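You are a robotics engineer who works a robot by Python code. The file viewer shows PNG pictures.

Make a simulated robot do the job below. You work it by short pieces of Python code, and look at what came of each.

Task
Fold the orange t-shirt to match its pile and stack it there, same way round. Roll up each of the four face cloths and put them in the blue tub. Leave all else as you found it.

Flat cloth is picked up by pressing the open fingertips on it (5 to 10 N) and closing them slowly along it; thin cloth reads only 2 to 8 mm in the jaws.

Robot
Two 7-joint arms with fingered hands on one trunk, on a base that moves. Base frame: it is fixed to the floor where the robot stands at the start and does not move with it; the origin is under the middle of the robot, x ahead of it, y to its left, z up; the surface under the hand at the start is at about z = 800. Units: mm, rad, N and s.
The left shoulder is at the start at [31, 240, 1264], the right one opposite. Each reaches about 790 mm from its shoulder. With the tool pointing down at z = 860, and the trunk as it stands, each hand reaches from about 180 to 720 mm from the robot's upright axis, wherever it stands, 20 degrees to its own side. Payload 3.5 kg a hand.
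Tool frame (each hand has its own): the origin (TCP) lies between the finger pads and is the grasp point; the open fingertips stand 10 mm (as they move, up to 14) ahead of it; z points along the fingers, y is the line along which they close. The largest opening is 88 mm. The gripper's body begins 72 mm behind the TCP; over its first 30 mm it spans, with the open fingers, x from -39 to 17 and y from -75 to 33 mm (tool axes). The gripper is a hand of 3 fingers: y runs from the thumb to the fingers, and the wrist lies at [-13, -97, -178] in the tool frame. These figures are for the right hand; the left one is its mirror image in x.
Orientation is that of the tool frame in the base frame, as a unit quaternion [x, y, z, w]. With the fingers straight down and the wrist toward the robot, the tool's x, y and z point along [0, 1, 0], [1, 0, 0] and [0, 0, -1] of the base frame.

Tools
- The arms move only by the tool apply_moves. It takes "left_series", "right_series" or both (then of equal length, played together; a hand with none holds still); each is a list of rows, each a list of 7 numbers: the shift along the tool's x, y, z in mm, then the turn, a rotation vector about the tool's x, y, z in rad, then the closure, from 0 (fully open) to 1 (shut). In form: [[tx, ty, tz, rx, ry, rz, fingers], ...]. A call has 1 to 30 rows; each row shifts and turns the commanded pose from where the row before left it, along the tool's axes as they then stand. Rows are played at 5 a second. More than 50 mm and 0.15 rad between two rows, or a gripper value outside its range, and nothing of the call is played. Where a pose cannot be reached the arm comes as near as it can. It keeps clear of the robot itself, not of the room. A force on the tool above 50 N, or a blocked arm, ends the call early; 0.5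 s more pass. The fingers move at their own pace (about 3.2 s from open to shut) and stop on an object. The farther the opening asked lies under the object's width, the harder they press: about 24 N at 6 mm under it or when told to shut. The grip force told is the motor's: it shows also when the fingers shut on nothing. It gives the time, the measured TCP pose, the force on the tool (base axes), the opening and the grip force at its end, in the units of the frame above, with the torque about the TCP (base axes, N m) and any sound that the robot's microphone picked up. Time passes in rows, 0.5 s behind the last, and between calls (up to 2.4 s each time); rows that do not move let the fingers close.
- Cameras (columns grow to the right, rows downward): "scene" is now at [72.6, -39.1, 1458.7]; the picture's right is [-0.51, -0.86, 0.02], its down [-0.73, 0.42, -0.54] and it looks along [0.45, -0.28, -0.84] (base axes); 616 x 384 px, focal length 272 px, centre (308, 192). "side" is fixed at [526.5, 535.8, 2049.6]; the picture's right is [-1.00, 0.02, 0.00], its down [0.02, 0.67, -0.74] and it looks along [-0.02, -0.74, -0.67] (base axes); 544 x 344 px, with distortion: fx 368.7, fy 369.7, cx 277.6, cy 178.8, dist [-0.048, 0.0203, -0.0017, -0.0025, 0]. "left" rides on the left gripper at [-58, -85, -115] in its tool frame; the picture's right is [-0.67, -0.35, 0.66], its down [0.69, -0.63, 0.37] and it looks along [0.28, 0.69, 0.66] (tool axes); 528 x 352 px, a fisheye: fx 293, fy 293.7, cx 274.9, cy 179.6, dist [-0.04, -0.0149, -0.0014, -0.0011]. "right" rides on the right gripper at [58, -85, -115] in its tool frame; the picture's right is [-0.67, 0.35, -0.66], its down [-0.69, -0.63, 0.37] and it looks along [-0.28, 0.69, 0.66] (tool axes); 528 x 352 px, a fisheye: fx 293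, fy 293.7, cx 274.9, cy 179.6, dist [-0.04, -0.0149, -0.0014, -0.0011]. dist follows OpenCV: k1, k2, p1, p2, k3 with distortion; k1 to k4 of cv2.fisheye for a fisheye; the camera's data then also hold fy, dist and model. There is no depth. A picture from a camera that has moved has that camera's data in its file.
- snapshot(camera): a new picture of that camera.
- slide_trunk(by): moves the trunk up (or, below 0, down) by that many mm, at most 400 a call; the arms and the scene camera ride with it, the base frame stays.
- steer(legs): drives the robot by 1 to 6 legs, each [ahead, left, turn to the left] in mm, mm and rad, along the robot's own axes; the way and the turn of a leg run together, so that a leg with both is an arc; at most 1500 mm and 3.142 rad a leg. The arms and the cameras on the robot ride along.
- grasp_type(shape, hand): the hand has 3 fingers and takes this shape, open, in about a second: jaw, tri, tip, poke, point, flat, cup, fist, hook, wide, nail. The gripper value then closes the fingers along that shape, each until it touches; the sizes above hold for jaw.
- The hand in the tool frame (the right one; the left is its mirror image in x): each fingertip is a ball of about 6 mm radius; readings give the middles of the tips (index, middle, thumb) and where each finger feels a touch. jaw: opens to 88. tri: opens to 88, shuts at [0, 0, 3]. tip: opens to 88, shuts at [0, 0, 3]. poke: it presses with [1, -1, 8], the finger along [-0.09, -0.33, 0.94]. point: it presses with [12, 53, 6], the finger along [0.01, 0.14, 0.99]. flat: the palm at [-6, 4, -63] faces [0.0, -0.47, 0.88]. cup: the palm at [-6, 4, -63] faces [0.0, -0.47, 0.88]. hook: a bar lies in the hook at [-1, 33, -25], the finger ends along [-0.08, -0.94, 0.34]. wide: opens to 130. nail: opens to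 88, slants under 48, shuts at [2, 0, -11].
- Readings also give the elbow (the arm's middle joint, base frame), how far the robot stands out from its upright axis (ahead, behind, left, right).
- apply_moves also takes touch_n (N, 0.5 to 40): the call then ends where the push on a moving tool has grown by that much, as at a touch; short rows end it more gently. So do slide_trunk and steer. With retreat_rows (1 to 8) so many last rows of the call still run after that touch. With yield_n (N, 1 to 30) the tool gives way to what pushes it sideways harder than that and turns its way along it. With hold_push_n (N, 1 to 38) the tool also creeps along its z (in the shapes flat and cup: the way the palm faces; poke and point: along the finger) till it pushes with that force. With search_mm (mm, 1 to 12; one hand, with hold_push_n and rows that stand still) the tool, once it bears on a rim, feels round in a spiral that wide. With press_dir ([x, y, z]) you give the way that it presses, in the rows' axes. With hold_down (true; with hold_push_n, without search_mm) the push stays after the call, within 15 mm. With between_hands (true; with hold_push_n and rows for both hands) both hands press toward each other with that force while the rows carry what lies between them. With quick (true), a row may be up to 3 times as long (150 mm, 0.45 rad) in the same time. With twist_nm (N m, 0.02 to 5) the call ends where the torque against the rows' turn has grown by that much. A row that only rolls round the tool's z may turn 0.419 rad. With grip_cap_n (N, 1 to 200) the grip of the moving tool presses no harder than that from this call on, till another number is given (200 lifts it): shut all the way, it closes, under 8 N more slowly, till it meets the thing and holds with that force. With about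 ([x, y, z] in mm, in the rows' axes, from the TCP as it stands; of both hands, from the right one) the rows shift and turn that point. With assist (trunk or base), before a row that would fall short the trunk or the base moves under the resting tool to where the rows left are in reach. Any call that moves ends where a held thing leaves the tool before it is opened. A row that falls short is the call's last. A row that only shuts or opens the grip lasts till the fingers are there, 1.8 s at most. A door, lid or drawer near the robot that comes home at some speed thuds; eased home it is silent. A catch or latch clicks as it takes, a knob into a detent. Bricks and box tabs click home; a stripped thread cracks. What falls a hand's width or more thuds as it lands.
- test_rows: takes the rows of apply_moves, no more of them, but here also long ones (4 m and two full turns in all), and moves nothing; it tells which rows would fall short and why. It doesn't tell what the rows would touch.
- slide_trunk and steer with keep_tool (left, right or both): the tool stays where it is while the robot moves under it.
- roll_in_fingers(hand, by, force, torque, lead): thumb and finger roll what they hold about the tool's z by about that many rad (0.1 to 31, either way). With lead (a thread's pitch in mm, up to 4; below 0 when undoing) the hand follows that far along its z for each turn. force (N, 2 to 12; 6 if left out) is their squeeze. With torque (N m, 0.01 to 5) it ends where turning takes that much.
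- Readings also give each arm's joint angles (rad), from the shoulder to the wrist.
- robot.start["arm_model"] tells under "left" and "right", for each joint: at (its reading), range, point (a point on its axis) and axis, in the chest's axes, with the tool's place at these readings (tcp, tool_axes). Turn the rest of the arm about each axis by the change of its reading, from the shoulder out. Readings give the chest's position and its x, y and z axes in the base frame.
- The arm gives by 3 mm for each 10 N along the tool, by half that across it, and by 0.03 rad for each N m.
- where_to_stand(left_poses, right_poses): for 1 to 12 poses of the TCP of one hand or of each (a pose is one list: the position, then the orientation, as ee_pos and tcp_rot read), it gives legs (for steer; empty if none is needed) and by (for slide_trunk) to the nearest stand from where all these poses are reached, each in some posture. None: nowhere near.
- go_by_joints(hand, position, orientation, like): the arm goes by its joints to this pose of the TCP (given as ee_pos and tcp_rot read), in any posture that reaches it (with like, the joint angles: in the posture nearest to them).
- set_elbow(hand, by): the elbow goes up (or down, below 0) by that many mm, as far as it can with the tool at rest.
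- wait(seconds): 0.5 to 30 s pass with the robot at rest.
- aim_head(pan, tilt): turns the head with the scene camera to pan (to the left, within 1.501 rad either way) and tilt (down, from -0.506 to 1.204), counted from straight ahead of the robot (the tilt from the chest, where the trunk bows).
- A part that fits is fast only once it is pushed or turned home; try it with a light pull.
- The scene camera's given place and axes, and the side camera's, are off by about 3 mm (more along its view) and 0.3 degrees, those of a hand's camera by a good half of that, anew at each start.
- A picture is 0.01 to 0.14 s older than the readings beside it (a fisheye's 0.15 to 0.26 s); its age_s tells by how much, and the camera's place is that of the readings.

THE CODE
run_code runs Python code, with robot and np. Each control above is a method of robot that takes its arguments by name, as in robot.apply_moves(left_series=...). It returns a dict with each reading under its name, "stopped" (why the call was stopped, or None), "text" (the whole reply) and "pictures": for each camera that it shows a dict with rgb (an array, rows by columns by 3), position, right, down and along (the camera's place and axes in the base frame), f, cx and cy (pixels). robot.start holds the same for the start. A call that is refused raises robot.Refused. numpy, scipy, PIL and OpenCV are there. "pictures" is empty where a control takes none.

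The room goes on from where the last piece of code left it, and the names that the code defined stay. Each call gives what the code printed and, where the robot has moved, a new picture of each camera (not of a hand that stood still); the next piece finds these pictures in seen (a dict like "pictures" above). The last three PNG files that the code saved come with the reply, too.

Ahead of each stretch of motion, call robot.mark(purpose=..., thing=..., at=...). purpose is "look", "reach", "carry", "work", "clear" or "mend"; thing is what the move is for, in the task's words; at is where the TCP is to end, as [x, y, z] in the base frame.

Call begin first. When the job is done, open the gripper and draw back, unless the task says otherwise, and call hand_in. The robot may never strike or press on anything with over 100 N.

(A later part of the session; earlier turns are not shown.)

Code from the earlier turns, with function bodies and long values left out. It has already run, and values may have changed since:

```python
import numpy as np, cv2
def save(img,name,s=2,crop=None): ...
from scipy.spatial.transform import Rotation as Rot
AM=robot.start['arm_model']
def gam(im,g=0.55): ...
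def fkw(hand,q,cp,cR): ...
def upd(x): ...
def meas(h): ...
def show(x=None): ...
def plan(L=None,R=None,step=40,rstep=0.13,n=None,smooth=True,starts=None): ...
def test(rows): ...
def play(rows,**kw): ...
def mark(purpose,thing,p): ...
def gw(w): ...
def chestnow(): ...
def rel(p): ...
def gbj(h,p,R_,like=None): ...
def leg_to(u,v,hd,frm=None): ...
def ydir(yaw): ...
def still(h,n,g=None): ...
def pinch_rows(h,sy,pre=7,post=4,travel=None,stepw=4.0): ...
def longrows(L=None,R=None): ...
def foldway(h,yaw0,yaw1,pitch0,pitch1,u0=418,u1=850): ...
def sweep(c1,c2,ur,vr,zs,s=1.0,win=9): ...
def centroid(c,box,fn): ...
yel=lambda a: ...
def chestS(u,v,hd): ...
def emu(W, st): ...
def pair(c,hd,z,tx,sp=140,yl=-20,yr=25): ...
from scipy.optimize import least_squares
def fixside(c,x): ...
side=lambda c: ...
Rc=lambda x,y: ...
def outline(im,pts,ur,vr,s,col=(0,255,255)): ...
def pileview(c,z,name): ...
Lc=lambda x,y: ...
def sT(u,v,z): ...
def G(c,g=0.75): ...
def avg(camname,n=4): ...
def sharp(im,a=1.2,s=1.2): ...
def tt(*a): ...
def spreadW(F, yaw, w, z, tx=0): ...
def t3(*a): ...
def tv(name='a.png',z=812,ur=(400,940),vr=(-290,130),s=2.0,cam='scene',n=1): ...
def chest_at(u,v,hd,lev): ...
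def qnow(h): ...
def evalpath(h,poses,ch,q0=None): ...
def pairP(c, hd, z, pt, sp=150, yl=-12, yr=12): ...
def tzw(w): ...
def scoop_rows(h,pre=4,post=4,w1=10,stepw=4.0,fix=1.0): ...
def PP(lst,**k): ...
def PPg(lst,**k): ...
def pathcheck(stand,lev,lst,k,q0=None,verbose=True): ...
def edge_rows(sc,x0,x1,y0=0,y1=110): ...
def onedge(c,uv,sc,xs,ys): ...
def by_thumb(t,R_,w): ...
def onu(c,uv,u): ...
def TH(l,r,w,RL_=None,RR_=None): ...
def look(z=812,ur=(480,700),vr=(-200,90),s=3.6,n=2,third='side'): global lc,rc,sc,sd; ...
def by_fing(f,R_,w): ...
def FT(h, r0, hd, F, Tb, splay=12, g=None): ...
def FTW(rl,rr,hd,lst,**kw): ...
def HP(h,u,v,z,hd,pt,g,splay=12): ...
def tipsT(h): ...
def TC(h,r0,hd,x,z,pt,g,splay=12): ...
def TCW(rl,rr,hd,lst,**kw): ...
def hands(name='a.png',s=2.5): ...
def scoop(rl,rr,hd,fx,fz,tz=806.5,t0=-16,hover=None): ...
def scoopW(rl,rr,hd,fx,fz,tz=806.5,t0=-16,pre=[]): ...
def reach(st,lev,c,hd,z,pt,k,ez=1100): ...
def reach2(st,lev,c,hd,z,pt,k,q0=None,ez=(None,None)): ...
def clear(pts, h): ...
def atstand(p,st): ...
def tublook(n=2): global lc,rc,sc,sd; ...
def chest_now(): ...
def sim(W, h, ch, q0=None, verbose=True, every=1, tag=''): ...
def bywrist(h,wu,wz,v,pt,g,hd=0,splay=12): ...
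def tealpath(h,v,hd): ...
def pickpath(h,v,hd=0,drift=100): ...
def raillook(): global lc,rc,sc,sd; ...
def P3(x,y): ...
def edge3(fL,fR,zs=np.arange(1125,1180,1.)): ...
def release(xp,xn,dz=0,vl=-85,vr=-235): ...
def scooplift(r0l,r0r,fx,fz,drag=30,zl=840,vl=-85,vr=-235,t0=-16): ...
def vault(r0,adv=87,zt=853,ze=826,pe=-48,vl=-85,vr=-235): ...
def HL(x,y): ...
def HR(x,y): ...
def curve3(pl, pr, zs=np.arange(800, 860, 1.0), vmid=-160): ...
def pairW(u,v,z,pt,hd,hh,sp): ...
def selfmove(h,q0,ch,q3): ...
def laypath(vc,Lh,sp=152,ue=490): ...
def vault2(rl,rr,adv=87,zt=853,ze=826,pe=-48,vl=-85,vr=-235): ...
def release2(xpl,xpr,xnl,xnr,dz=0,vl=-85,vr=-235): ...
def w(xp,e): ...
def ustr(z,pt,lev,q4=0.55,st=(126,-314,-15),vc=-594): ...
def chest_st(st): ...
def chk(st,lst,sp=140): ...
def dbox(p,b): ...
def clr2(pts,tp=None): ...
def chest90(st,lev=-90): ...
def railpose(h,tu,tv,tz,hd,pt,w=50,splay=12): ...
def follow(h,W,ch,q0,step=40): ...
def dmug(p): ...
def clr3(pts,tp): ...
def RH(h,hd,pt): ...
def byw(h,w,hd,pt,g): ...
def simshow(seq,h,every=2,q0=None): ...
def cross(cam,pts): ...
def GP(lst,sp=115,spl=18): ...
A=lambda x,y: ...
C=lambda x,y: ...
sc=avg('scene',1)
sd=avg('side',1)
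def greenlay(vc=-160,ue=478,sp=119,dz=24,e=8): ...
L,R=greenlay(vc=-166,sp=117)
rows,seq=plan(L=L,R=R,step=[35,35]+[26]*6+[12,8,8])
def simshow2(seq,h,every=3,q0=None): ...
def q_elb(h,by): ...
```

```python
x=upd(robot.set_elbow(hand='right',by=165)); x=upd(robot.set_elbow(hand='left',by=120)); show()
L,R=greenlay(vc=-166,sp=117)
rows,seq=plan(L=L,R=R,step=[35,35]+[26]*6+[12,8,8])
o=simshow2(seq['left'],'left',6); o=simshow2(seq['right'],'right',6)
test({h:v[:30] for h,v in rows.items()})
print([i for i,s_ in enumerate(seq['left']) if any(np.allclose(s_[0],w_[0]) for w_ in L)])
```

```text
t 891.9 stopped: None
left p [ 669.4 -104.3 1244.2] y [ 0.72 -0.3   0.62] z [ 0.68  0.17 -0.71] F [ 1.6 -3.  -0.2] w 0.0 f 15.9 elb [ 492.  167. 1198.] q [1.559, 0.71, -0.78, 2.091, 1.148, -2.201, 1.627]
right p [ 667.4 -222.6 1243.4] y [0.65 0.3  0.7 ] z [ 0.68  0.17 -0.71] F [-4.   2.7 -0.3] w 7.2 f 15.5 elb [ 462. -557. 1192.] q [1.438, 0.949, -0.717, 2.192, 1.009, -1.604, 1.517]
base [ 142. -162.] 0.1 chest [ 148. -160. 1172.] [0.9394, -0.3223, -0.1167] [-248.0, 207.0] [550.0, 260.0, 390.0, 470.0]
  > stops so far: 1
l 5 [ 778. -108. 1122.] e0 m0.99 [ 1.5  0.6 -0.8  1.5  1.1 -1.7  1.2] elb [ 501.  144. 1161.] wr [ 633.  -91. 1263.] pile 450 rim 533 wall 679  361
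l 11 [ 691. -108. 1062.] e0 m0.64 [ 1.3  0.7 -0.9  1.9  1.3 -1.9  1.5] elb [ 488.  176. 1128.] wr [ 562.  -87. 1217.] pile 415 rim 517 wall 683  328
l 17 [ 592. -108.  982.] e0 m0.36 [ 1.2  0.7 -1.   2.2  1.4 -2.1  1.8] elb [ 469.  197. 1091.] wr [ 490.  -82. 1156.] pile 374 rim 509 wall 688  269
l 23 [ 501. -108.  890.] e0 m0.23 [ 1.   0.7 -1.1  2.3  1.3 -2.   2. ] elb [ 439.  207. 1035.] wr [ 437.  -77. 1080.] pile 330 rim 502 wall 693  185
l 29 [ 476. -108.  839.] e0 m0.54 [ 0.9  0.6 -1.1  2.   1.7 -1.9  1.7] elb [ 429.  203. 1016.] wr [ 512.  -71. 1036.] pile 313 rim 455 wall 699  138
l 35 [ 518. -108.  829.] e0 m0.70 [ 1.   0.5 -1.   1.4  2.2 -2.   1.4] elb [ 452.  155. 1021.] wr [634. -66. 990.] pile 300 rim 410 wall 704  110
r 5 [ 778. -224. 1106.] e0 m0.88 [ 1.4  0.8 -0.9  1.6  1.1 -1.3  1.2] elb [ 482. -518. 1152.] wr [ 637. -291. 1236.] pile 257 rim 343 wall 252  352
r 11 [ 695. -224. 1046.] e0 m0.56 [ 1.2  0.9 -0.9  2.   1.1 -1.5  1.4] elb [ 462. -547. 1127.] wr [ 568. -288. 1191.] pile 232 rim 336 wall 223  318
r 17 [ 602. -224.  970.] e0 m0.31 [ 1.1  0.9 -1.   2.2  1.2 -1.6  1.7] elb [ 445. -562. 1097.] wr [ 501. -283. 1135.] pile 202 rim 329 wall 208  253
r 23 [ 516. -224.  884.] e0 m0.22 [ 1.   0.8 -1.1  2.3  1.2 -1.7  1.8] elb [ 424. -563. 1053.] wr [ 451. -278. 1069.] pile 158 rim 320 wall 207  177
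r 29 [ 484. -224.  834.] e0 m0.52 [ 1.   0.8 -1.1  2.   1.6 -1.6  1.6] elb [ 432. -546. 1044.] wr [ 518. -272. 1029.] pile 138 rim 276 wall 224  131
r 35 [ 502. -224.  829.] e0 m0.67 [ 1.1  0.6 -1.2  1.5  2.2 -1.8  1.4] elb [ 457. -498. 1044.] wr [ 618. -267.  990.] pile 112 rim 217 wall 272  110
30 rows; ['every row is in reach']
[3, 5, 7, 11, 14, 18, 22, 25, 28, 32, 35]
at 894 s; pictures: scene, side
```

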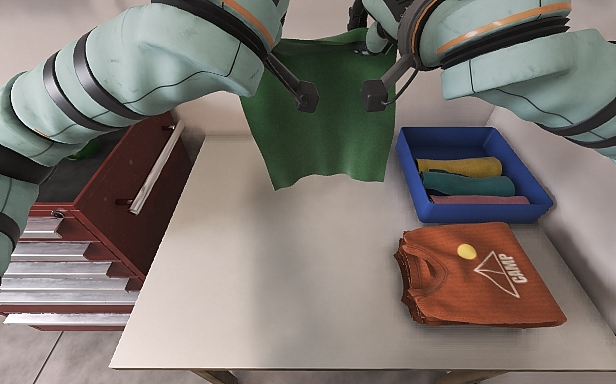

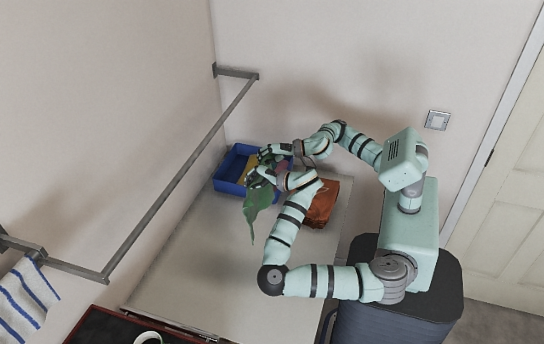

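```python
mark('carry','green face cloth',L[6][0])
x=play({h:v[:23] for h,v in rows.items()}); show()
look(ur=(440,760),vr=(-300,-10)); hands('a.png',2.2)
```

```text
t 898.5 stopped: None
left p [ 517.9 -107.9  905.5] y [ 0.95 -0.3  -0.09] z [-0.07  0.07 -1.  ] F [ 1.1 -0.9  0.6] w 0.0 f 16.1 elb [ 443.  205. 1047.] q [1.042, 0.691, -1.107, 2.283, 1.304, -2.054, 1.955]
right p [ 531.7 -224.4  897.9] y [ 0.95  0.3  -0.04] z [-0.07  0.07 -1.  ] F [-0.5  1.2 -0.2] w 7.0 f 16.3 elb [ 426. -564. 1059.] q [0.997, 0.84, -1.108, 2.299, 1.127, -1.712, 1.824]
base [ 142. -162.] 0.1 chest [ 147. -160. 1172.] [0.9395, -0.3223, -0.1157] [-248.0, 207.0] [440.0, 260.0, 430.0, 470.0]
  > left joints allow a turn about the tool's z of: [2.967, -0.524]
  > right joints allow a turn about the tool's z of: [0.698, -4.538]
  > stops so far: 1
at 899 s; pictures: scene, right, left, side, b.png, c.png, a.png
```

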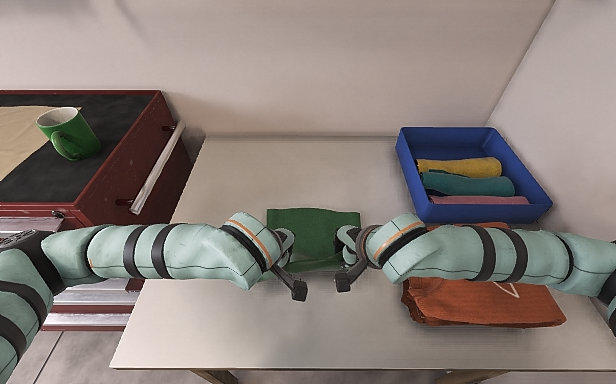

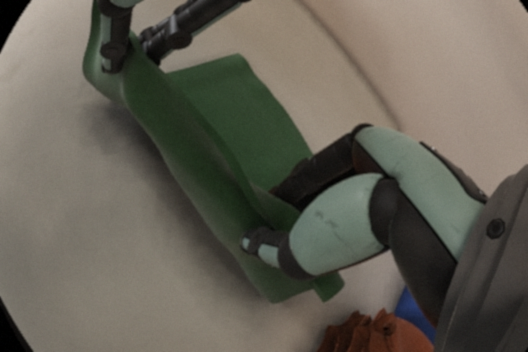

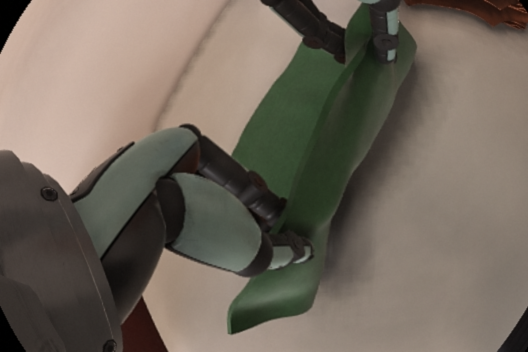

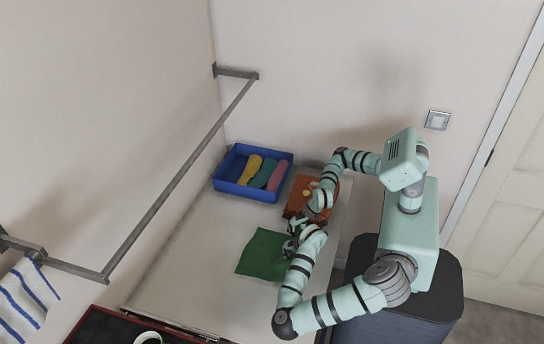

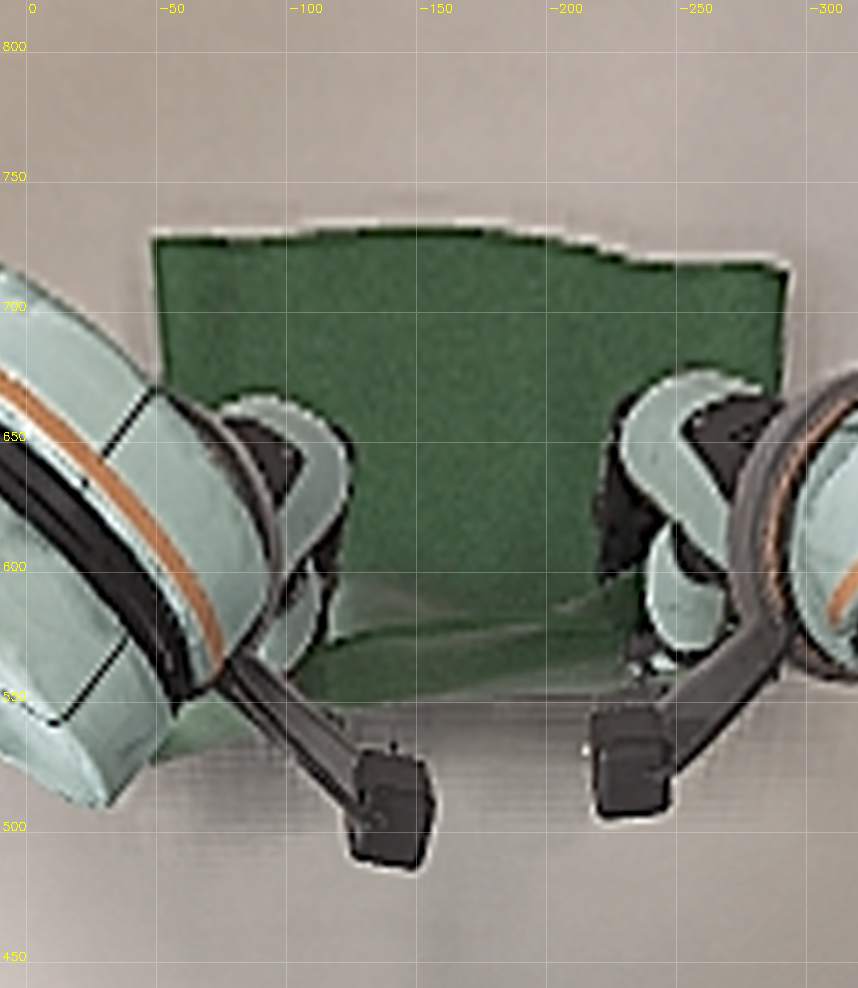

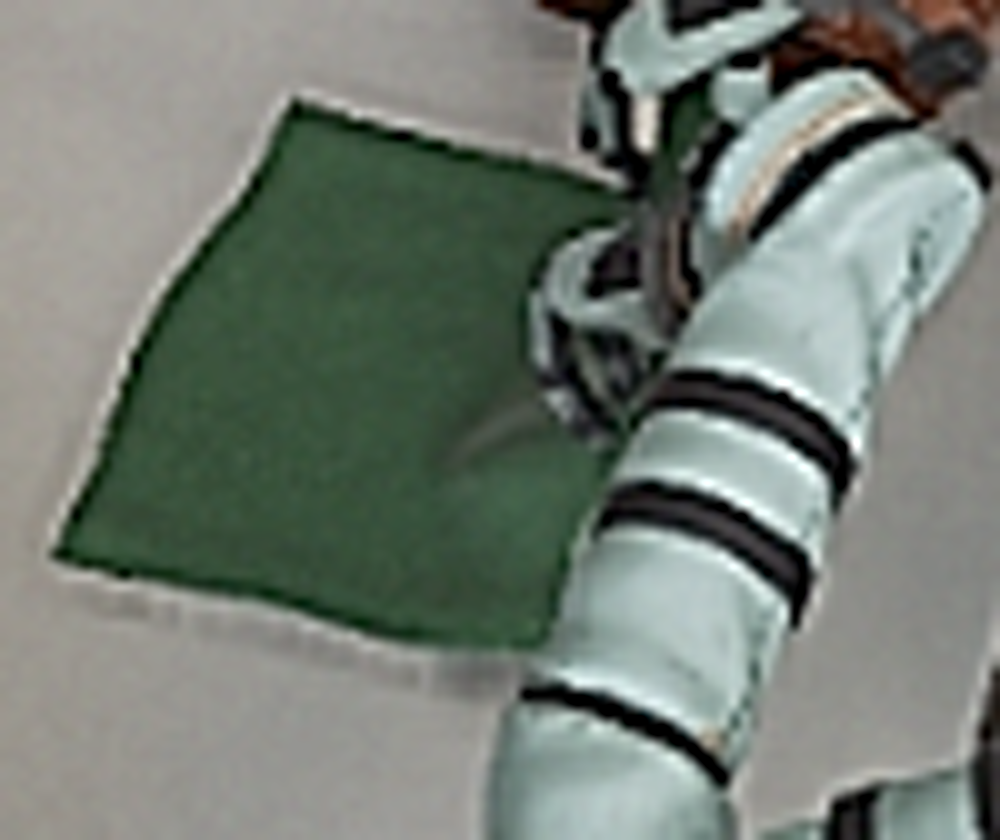

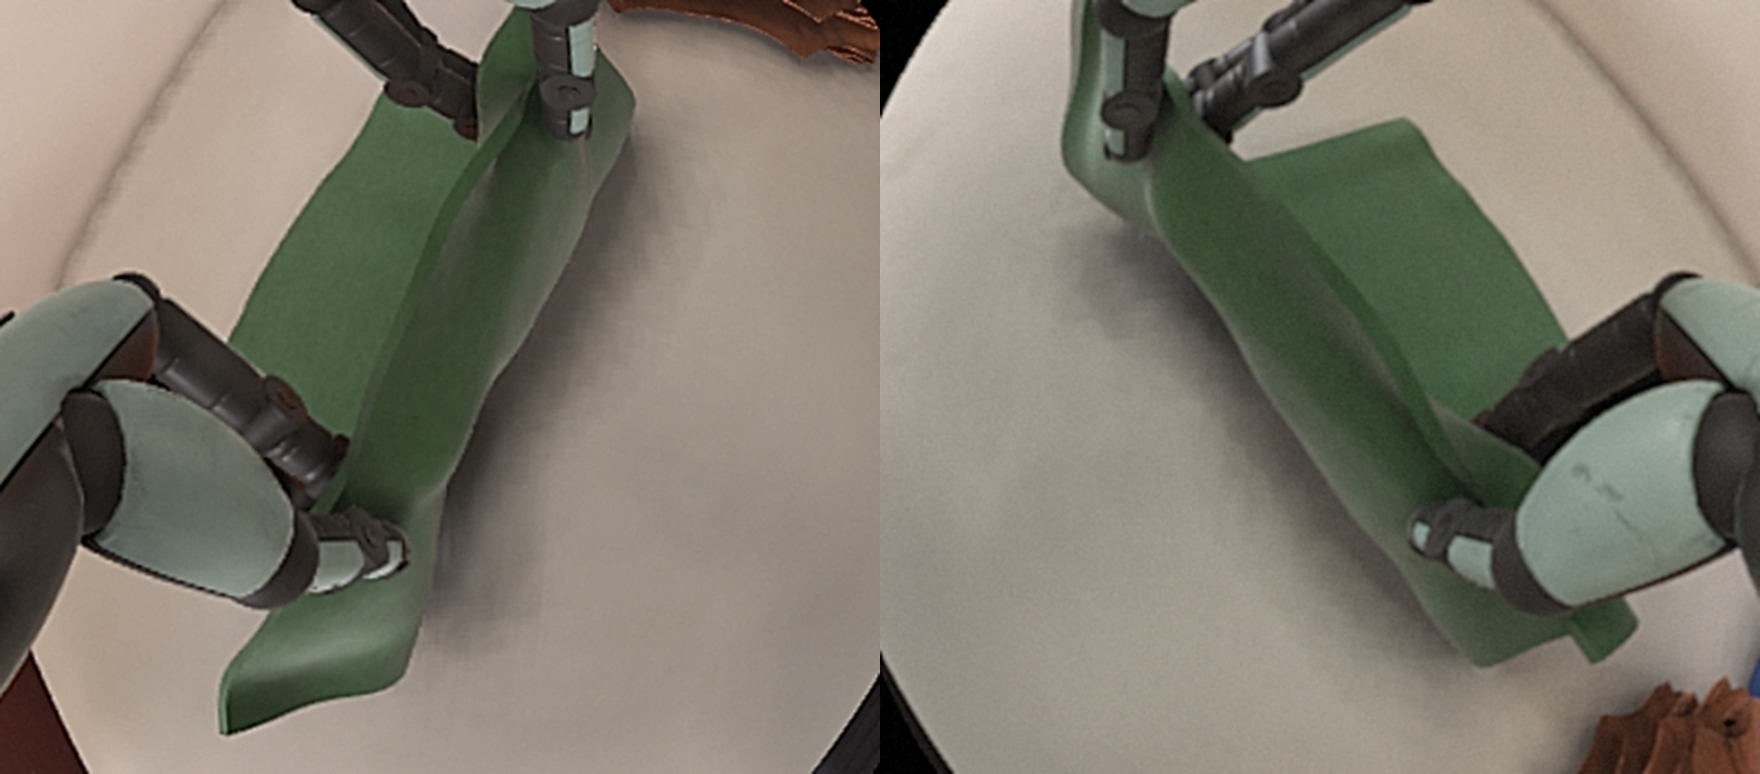

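```python
L,R=greenlay(vc=-166,sp=117,e=10)
rows,seq=plan(L=L[7:],R=R[7:],step=[26,12,8,8]); test(rows); print([w_[0] for w_ in L[7:]],[w_[0] for w_ in R[7:]])
mark('work','green face cloth',L[-1][0])
x=play(rows); show()
look(ur=(440,760),vr=(-300,-10)); hands('a.png',2.2)
```

```text
14 rows; ['every row is in reach']
[array([ 474. , -107.5,  864. ]), array([ 473. , -107.5,  845. ]), array([ 495. , -107.5,  830. ]), array([ 520. , -107.5,  829. ])] [array([ 494. , -224.5,  860. ]), array([ 485. , -224.5,  837. ]), array([ 487. , -224.5,  828. ]), array([ 500. , -224.5,  829. ])]
t 903.1 stopped: None
left p [ 522.2 -106.7  828. ] y [ 0.45 -0.31 -0.84] z [-0.88  0.   -0.47] F [-2.2 -3.3  1. ] w 0.0 f 16.2 elb [ 454.  156. 1029.] q [1.058, 0.515, -1.063, 1.374, 2.173, -1.937, 1.377]
right p [ 502.3 -224.3  829. ] y [ 0.45  0.31 -0.84] z [-0.88 -0.   -0.47] F [-2.   3.3 -0.5] w 3.8 f 16.0 elb [ 458. -501. 1050.] q [1.105, 0.627, -1.204, 1.501, 2.201, -1.773, 1.349]
base [ 142. -162.] 0.1 chest [ 148. -160. 1172.] [0.9393, -0.3223, -0.1174] [-248.0, 207.0] [550.0, 260.0, 390.0, 410.0]
  > left joints allow a turn about the tool's z of: [1.396, -1.222]
  > right joints allow a turn about the tool's z of: [0.873, -1.396]
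  > stops so far: 1
at 903 s; pictures: scene, right, left, side, b.png, c.png, a.png
```

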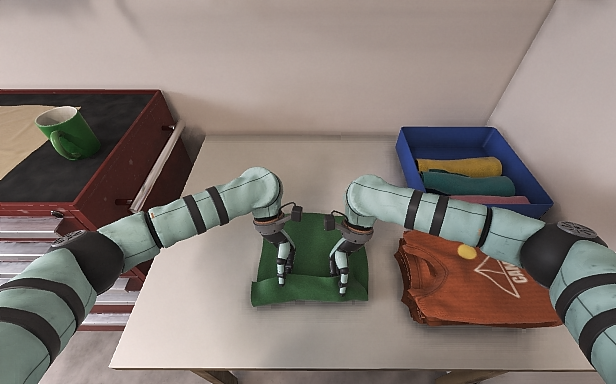

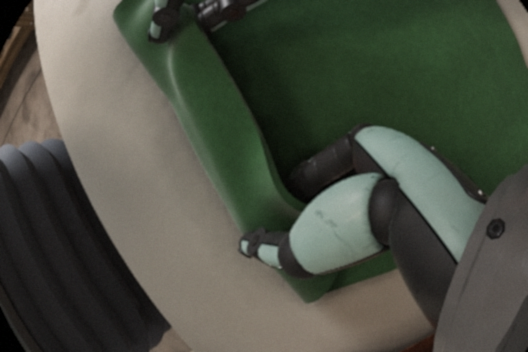

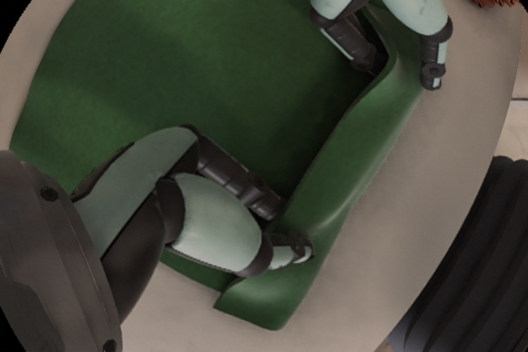

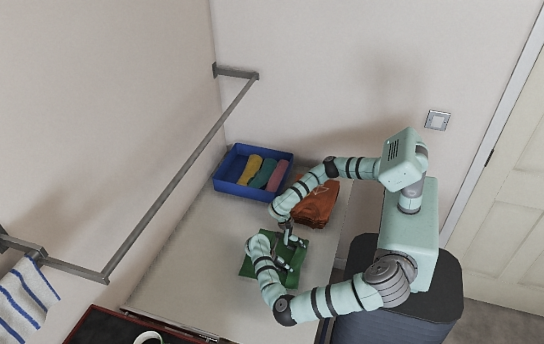

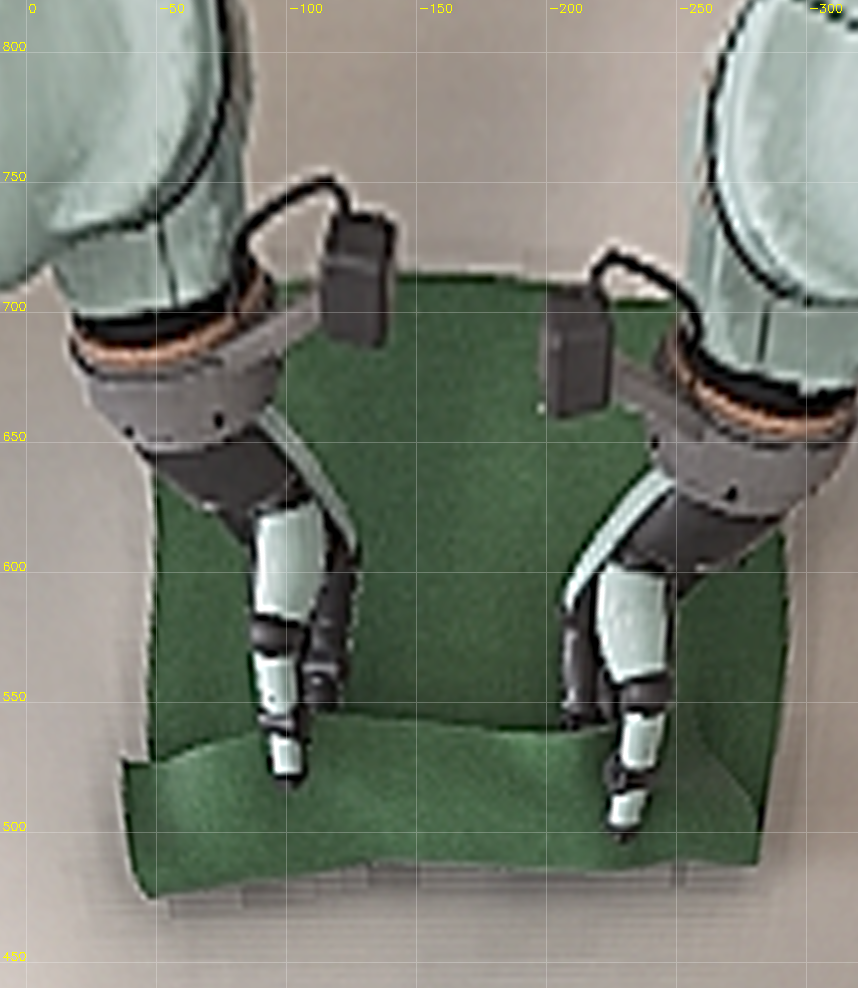

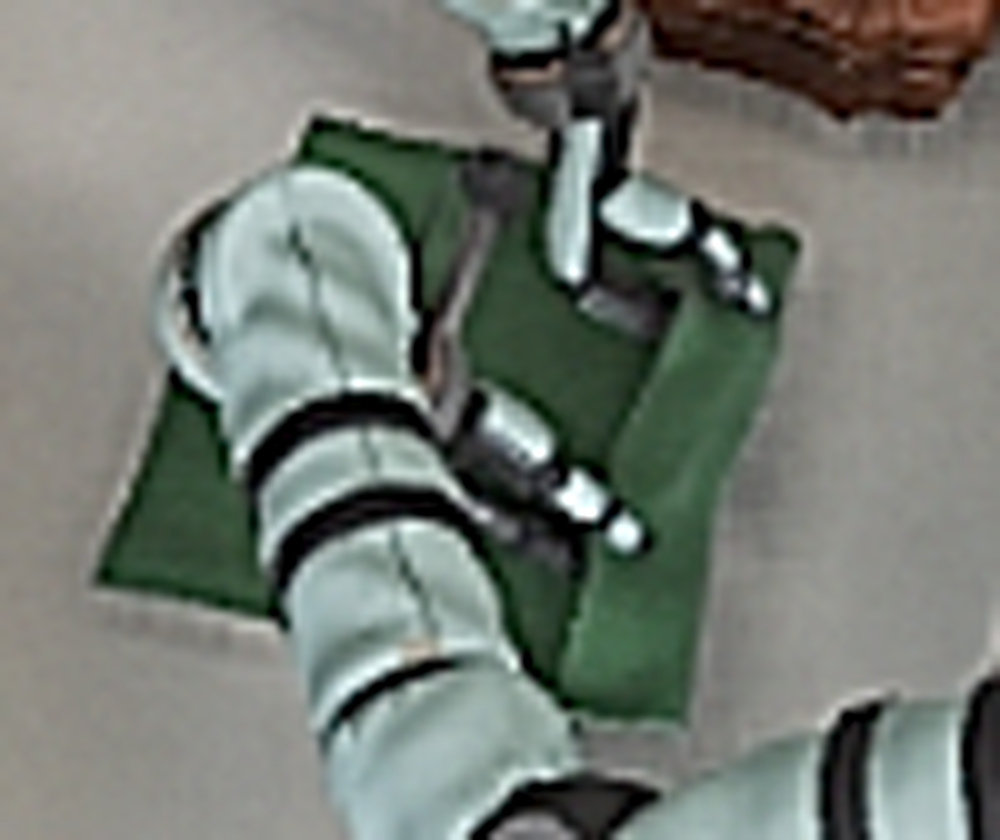

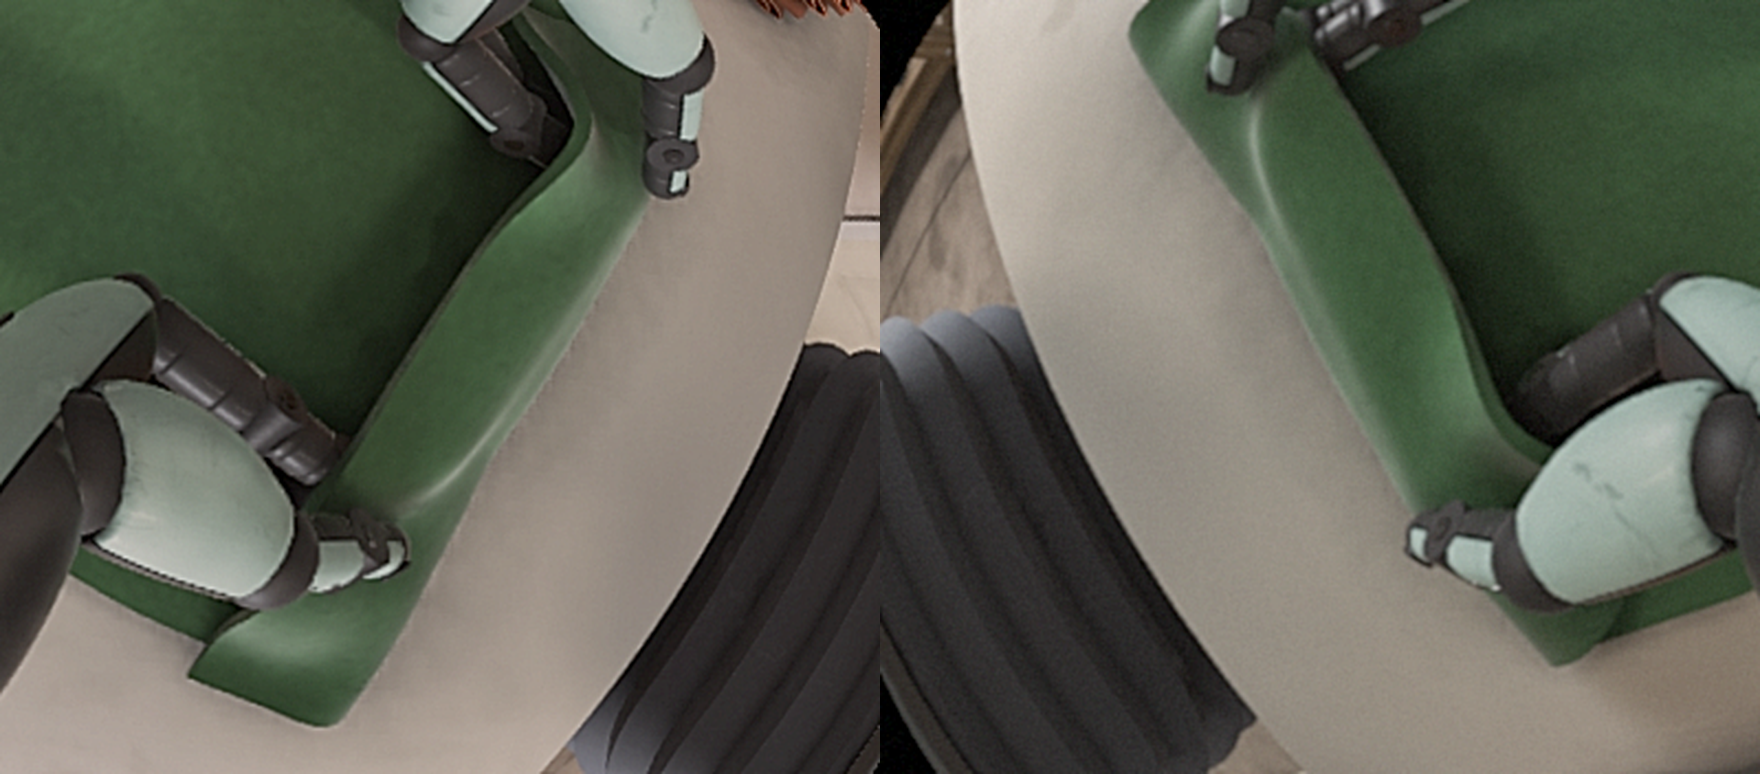

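```python
L,R=GP([(506,-171,827,-54,0,1.0)],sp=118)
L=[(L[0][0]+[14,0,0],L[0][1],1.0)]; R=[(R[0][0]-[14,0,0],R[0][1],1.0)]; print(L[0][0],R[0][0])
rows,seq=plan(L=L,R=R,n=[3]); test(rows)
x=play(rows); show()
look(ur=(440,760),vr=(-300,-10)); hands('a.png',2.2)
```

```text
[ 520. -112.  827.] [ 492. -230.  827.]
3 rows; ['every row is in reach']
t 904.1 stopped: None
left p [ 519.8 -111.9  826.5] y [ 0.56 -0.32 -0.77] z [-0.81  0.   -0.59] F [ 0.7 -1.9  0.1] w 0.0 f 15.8 elb [ 449.  168. 1026.] q [1.028, 0.548, -1.051, 1.515, 2.014, -1.857, 1.412]
right p [ 492.5 -229.4  827.1] y [ 0.56  0.31 -0.77] z [-0.81  0.   -0.58] F [-0.6  1.2 -1.4] w 3.5 f 15.6 elb [ 448. -522. 1051.] q [1.07, 0.696, -1.194, 1.684, 2.025, -1.686, 1.407]
base [ 142. -162.] 0.1 chest [ 148. -160. 1172.] [0.9394, -0.3223, -0.1171] [-248.0, 207.0] [530.0, 260.0, 400.0, 430.0]
  > left joints allow a turn about the tool's z of: [1.571, -1.222]
  > right joints allow a turn about the tool's z of: [0.873, -1.571]
  > stops so far: 1
at 904 s; pictures: scene, right, left, side, b.png, c.png, a.png
```

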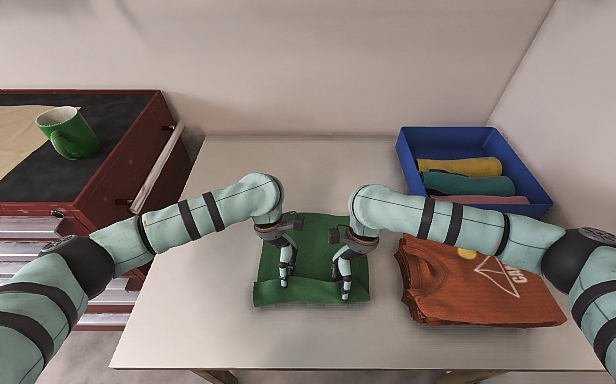

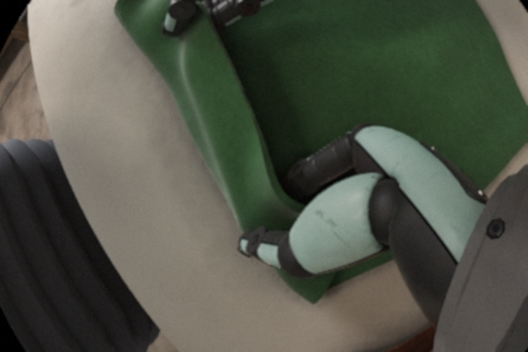

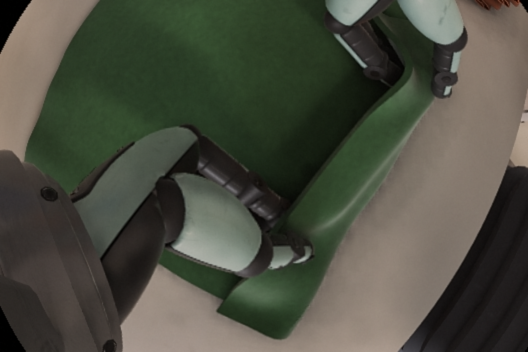

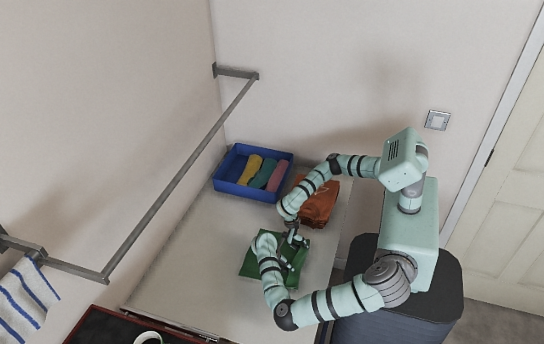

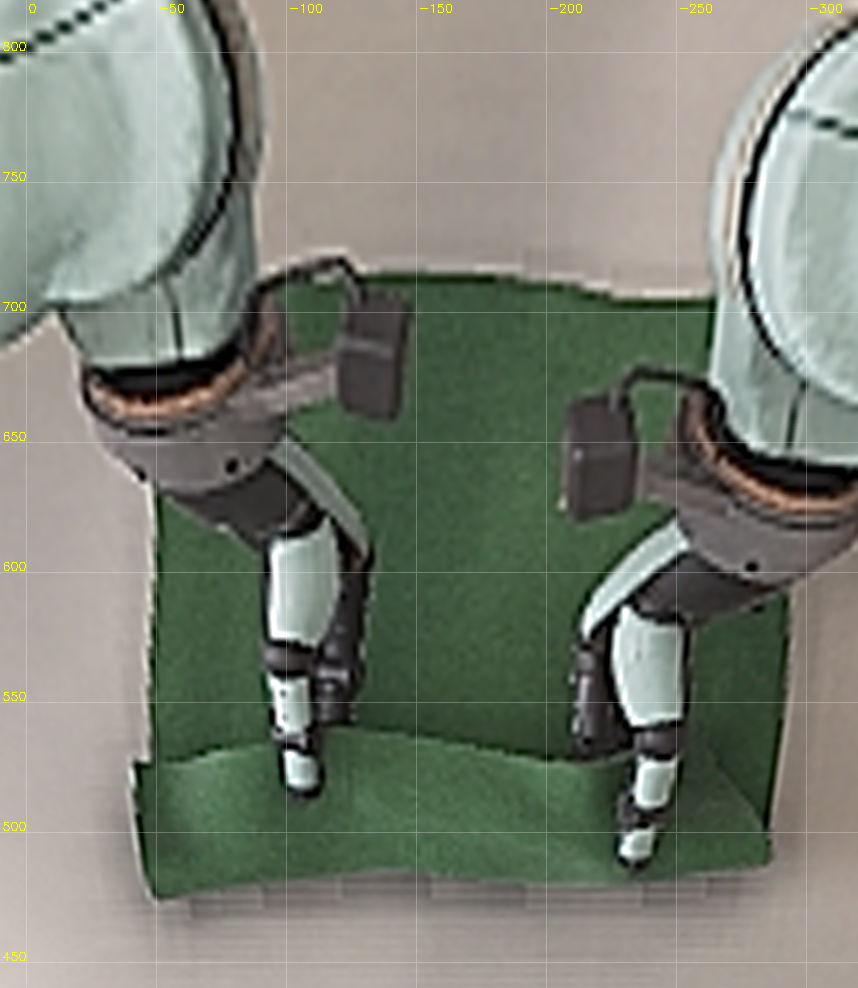

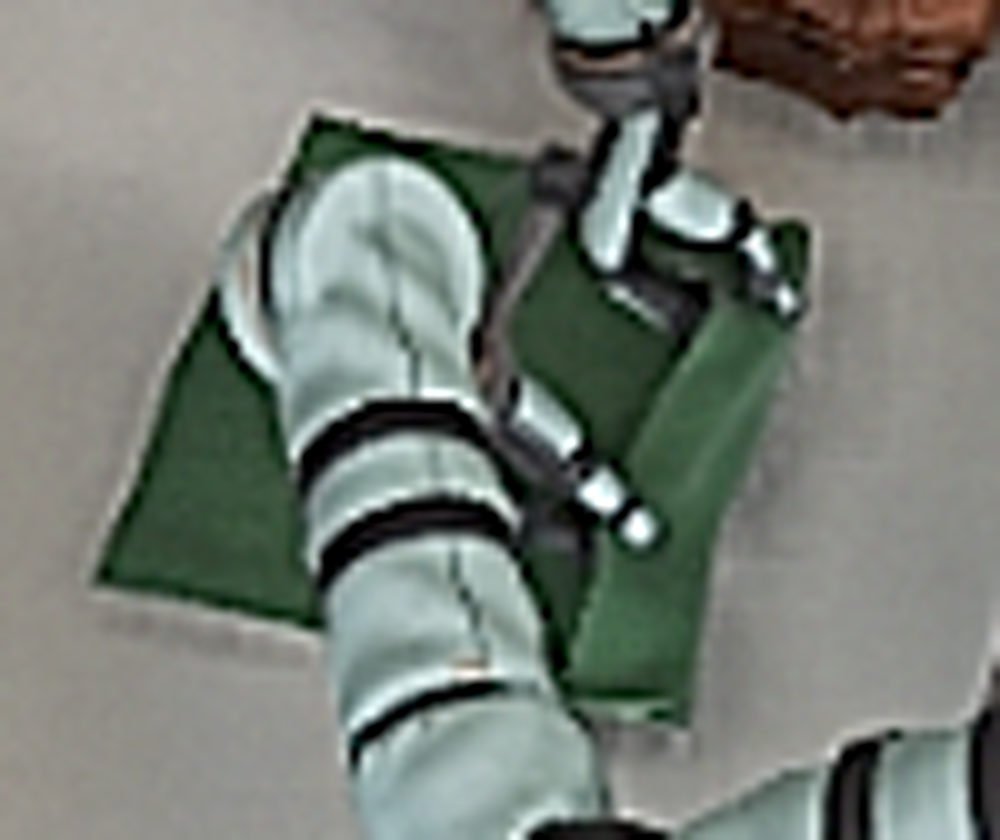

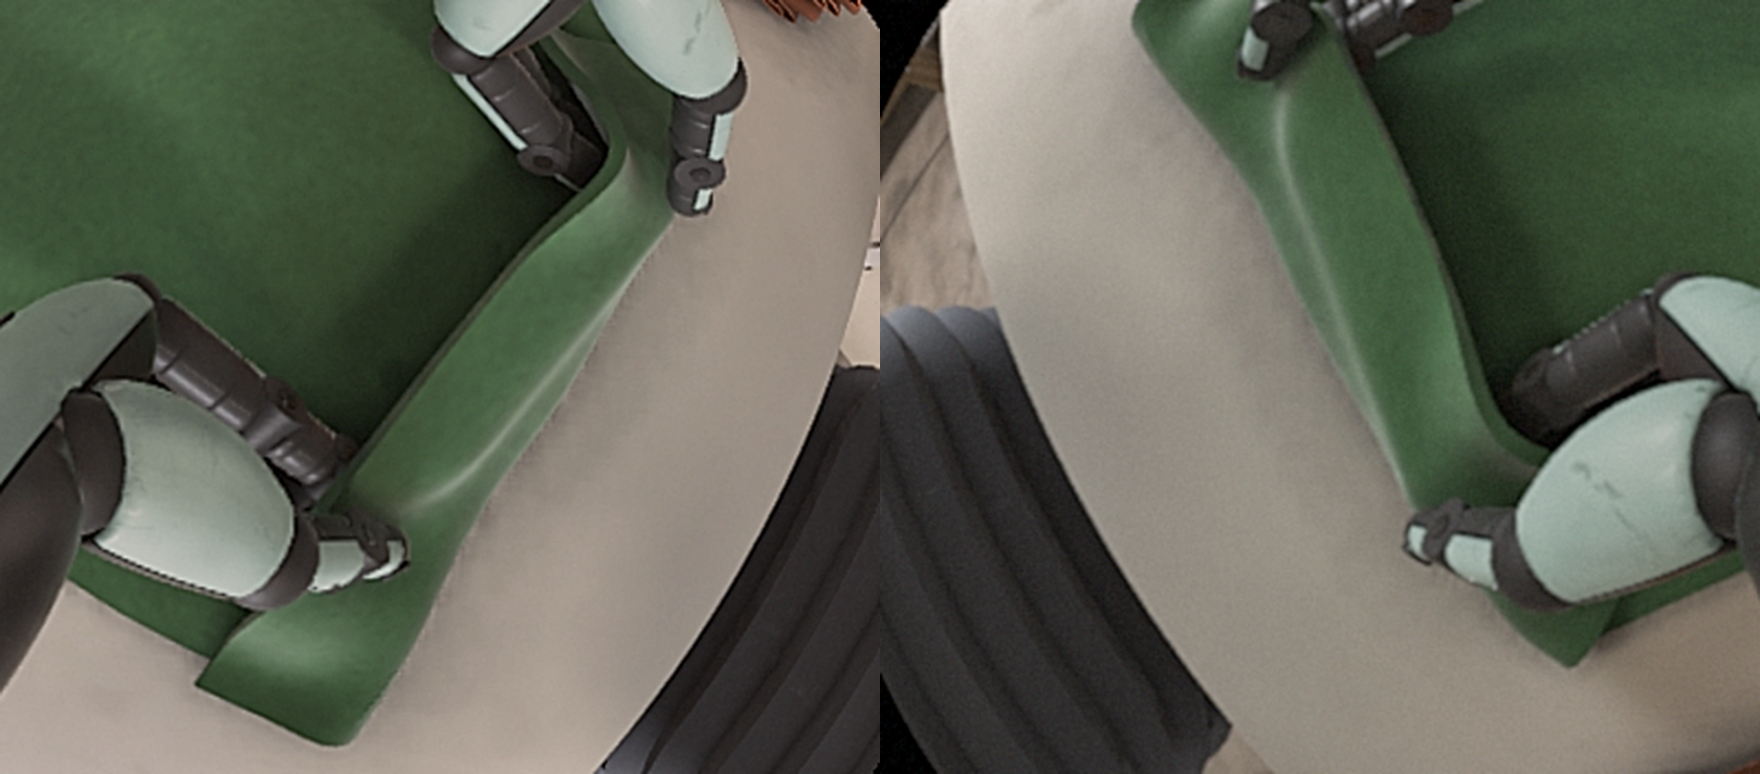

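```python
vl,vr=-92,-241
L=[FT('left',(0,-112),0,(527,818),(512,830),splay=18),FT('left',(0,-112),0,(539,818),(511,829),splay=17),FT('left',(0,-111),0,(553,822),(508,827),splay=16),FT('left',(0,-106),0,(553,850),(504,849),splay=15),FT('left',(0,vl),0,(512,854),(463,840))]
R=[FT('right',(0,-230),0,(503,818),(489,830),splay=18),FT('right',(0,-230),0,(525,818),(496,829),splay=17),FT('right',(0,-231),0,(551,822),(502,827),splay=16),FT('right',(0,-234),0,(552,850),(502,849),splay=15),FT('right',(0,vr),0,(514,854),(465,840))]
rows,seq=plan(L=L,R=R,n=[2,3,4,3,3]); test(rows)
o=simshow2(seq['left'],'left',5); o=simshow2(seq['right'],'right',5)
mark('clear','green face cloth',L[-1][0])
x=play(rows); show()
look(ur=(440,760),vr=(-300,-10)); hands('a.png',2.2)
```

```text
16 rows; ['every row is in reach']
l 4 [ 525. -112.  827.] e0 m0.61 [ 0.9  0.6 -1.   1.9  1.5 -1.8  1.6] elb [ 429.  199. 1012.] wr [ 527.  -71. 1025.] pile 308 rim 446 wall 699  126
l 9 [ 531. -111.  828.] e0 m0.41 [ 0.8  0.6 -1.1  2.1  1.  -1.8  1.7] elb [407. 209. 992.] wr [ 461.  -72. 1014.] pile 302 rim 471 wall 698  121
l 14 [506. -98. 852.] e0 m0.18 [ 0.7  0.7 -1.2  2.3  0.6 -2.   1.9] elb [378. 221. 971.] wr [ 382.  -63. 1009.] pile 311 rim 520 wall 707  131
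l 15 [487. -92. 850.] e0 m0.13 [ 0.7  0.7 -1.3  2.4  0.5 -2.   2. ] elb [360. 225. 959.] wr [349. -59. 996.] pile 317 rim 541 wall 711  123
r 4 [ 507. -230.  827.] e0 m0.50 [ 1.   0.8 -1.2  2.   1.5 -1.6  1.6] elb [ 431. -547. 1045.] wr [ 510. -271. 1025.] pile 136 rim 279 wall 223  126
r 9 [ 527. -231.  828.] e0 m0.34 [ 0.9  0.8 -1.2  2.2  1.  -1.7  1.8] elb [ 413. -554. 1024.] wr [ 456. -270. 1014.] pile 122 rim 303 wall 216  121
r 14 [ 507. -238.  852.] e0 m0.14 [ 0.8  0.8 -1.3  2.4  0.6 -1.9  2. ] elb [ 387. -560.  998.] wr [ 383. -273. 1009.] pile 110 rim 335 wall 210  131
r 15 [ 489. -241.  850.] e0 m0.10 [ 0.7  0.8 -1.3  2.4  0.5 -2.   2. ] elb [ 370. -560.  982.] wr [ 351. -274.  996.] pile 103 rim 346 wall 210  123
t 908.5 stopped: None
left p [486.5 -92.8 851.4] y [ 0.94 -0.21  0.26] z [ 0.27  0.01 -0.96] F [ 1.  -0.1 -1.3] w 40.0 f 0.0 elb [358. 223. 960.] q [0.66, 0.661, -1.279, 2.393, 0.468, -2.039, 1.967]
right p [ 488.1 -241.3  850.2] y [0.94 0.21 0.26] z [ 0.27 -0.01 -0.96] F [-1.9  0.1 -0.2] w 36.2 f 0.0 elb [ 376. -559.  986.] q [0.744, 0.747, -1.361, 2.417, 0.494, -2.021, 2.075]
base [ 142. -162.] 0.1 chest [ 146. -160. 1172.] [0.9395, -0.3223, -0.1157] [-248.0, 207.0] [400.0, 260.0, 440.0, 460.0]
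  > left joints allow a turn about the tool's z of: [2.793, -1.222]
  > right joints allow a turn about the tool's z of: [1.222, -2.967]
  > stops so far: 1
at 908 s; pictures: scene, right, left, side, b.png, c.png, a.png
```

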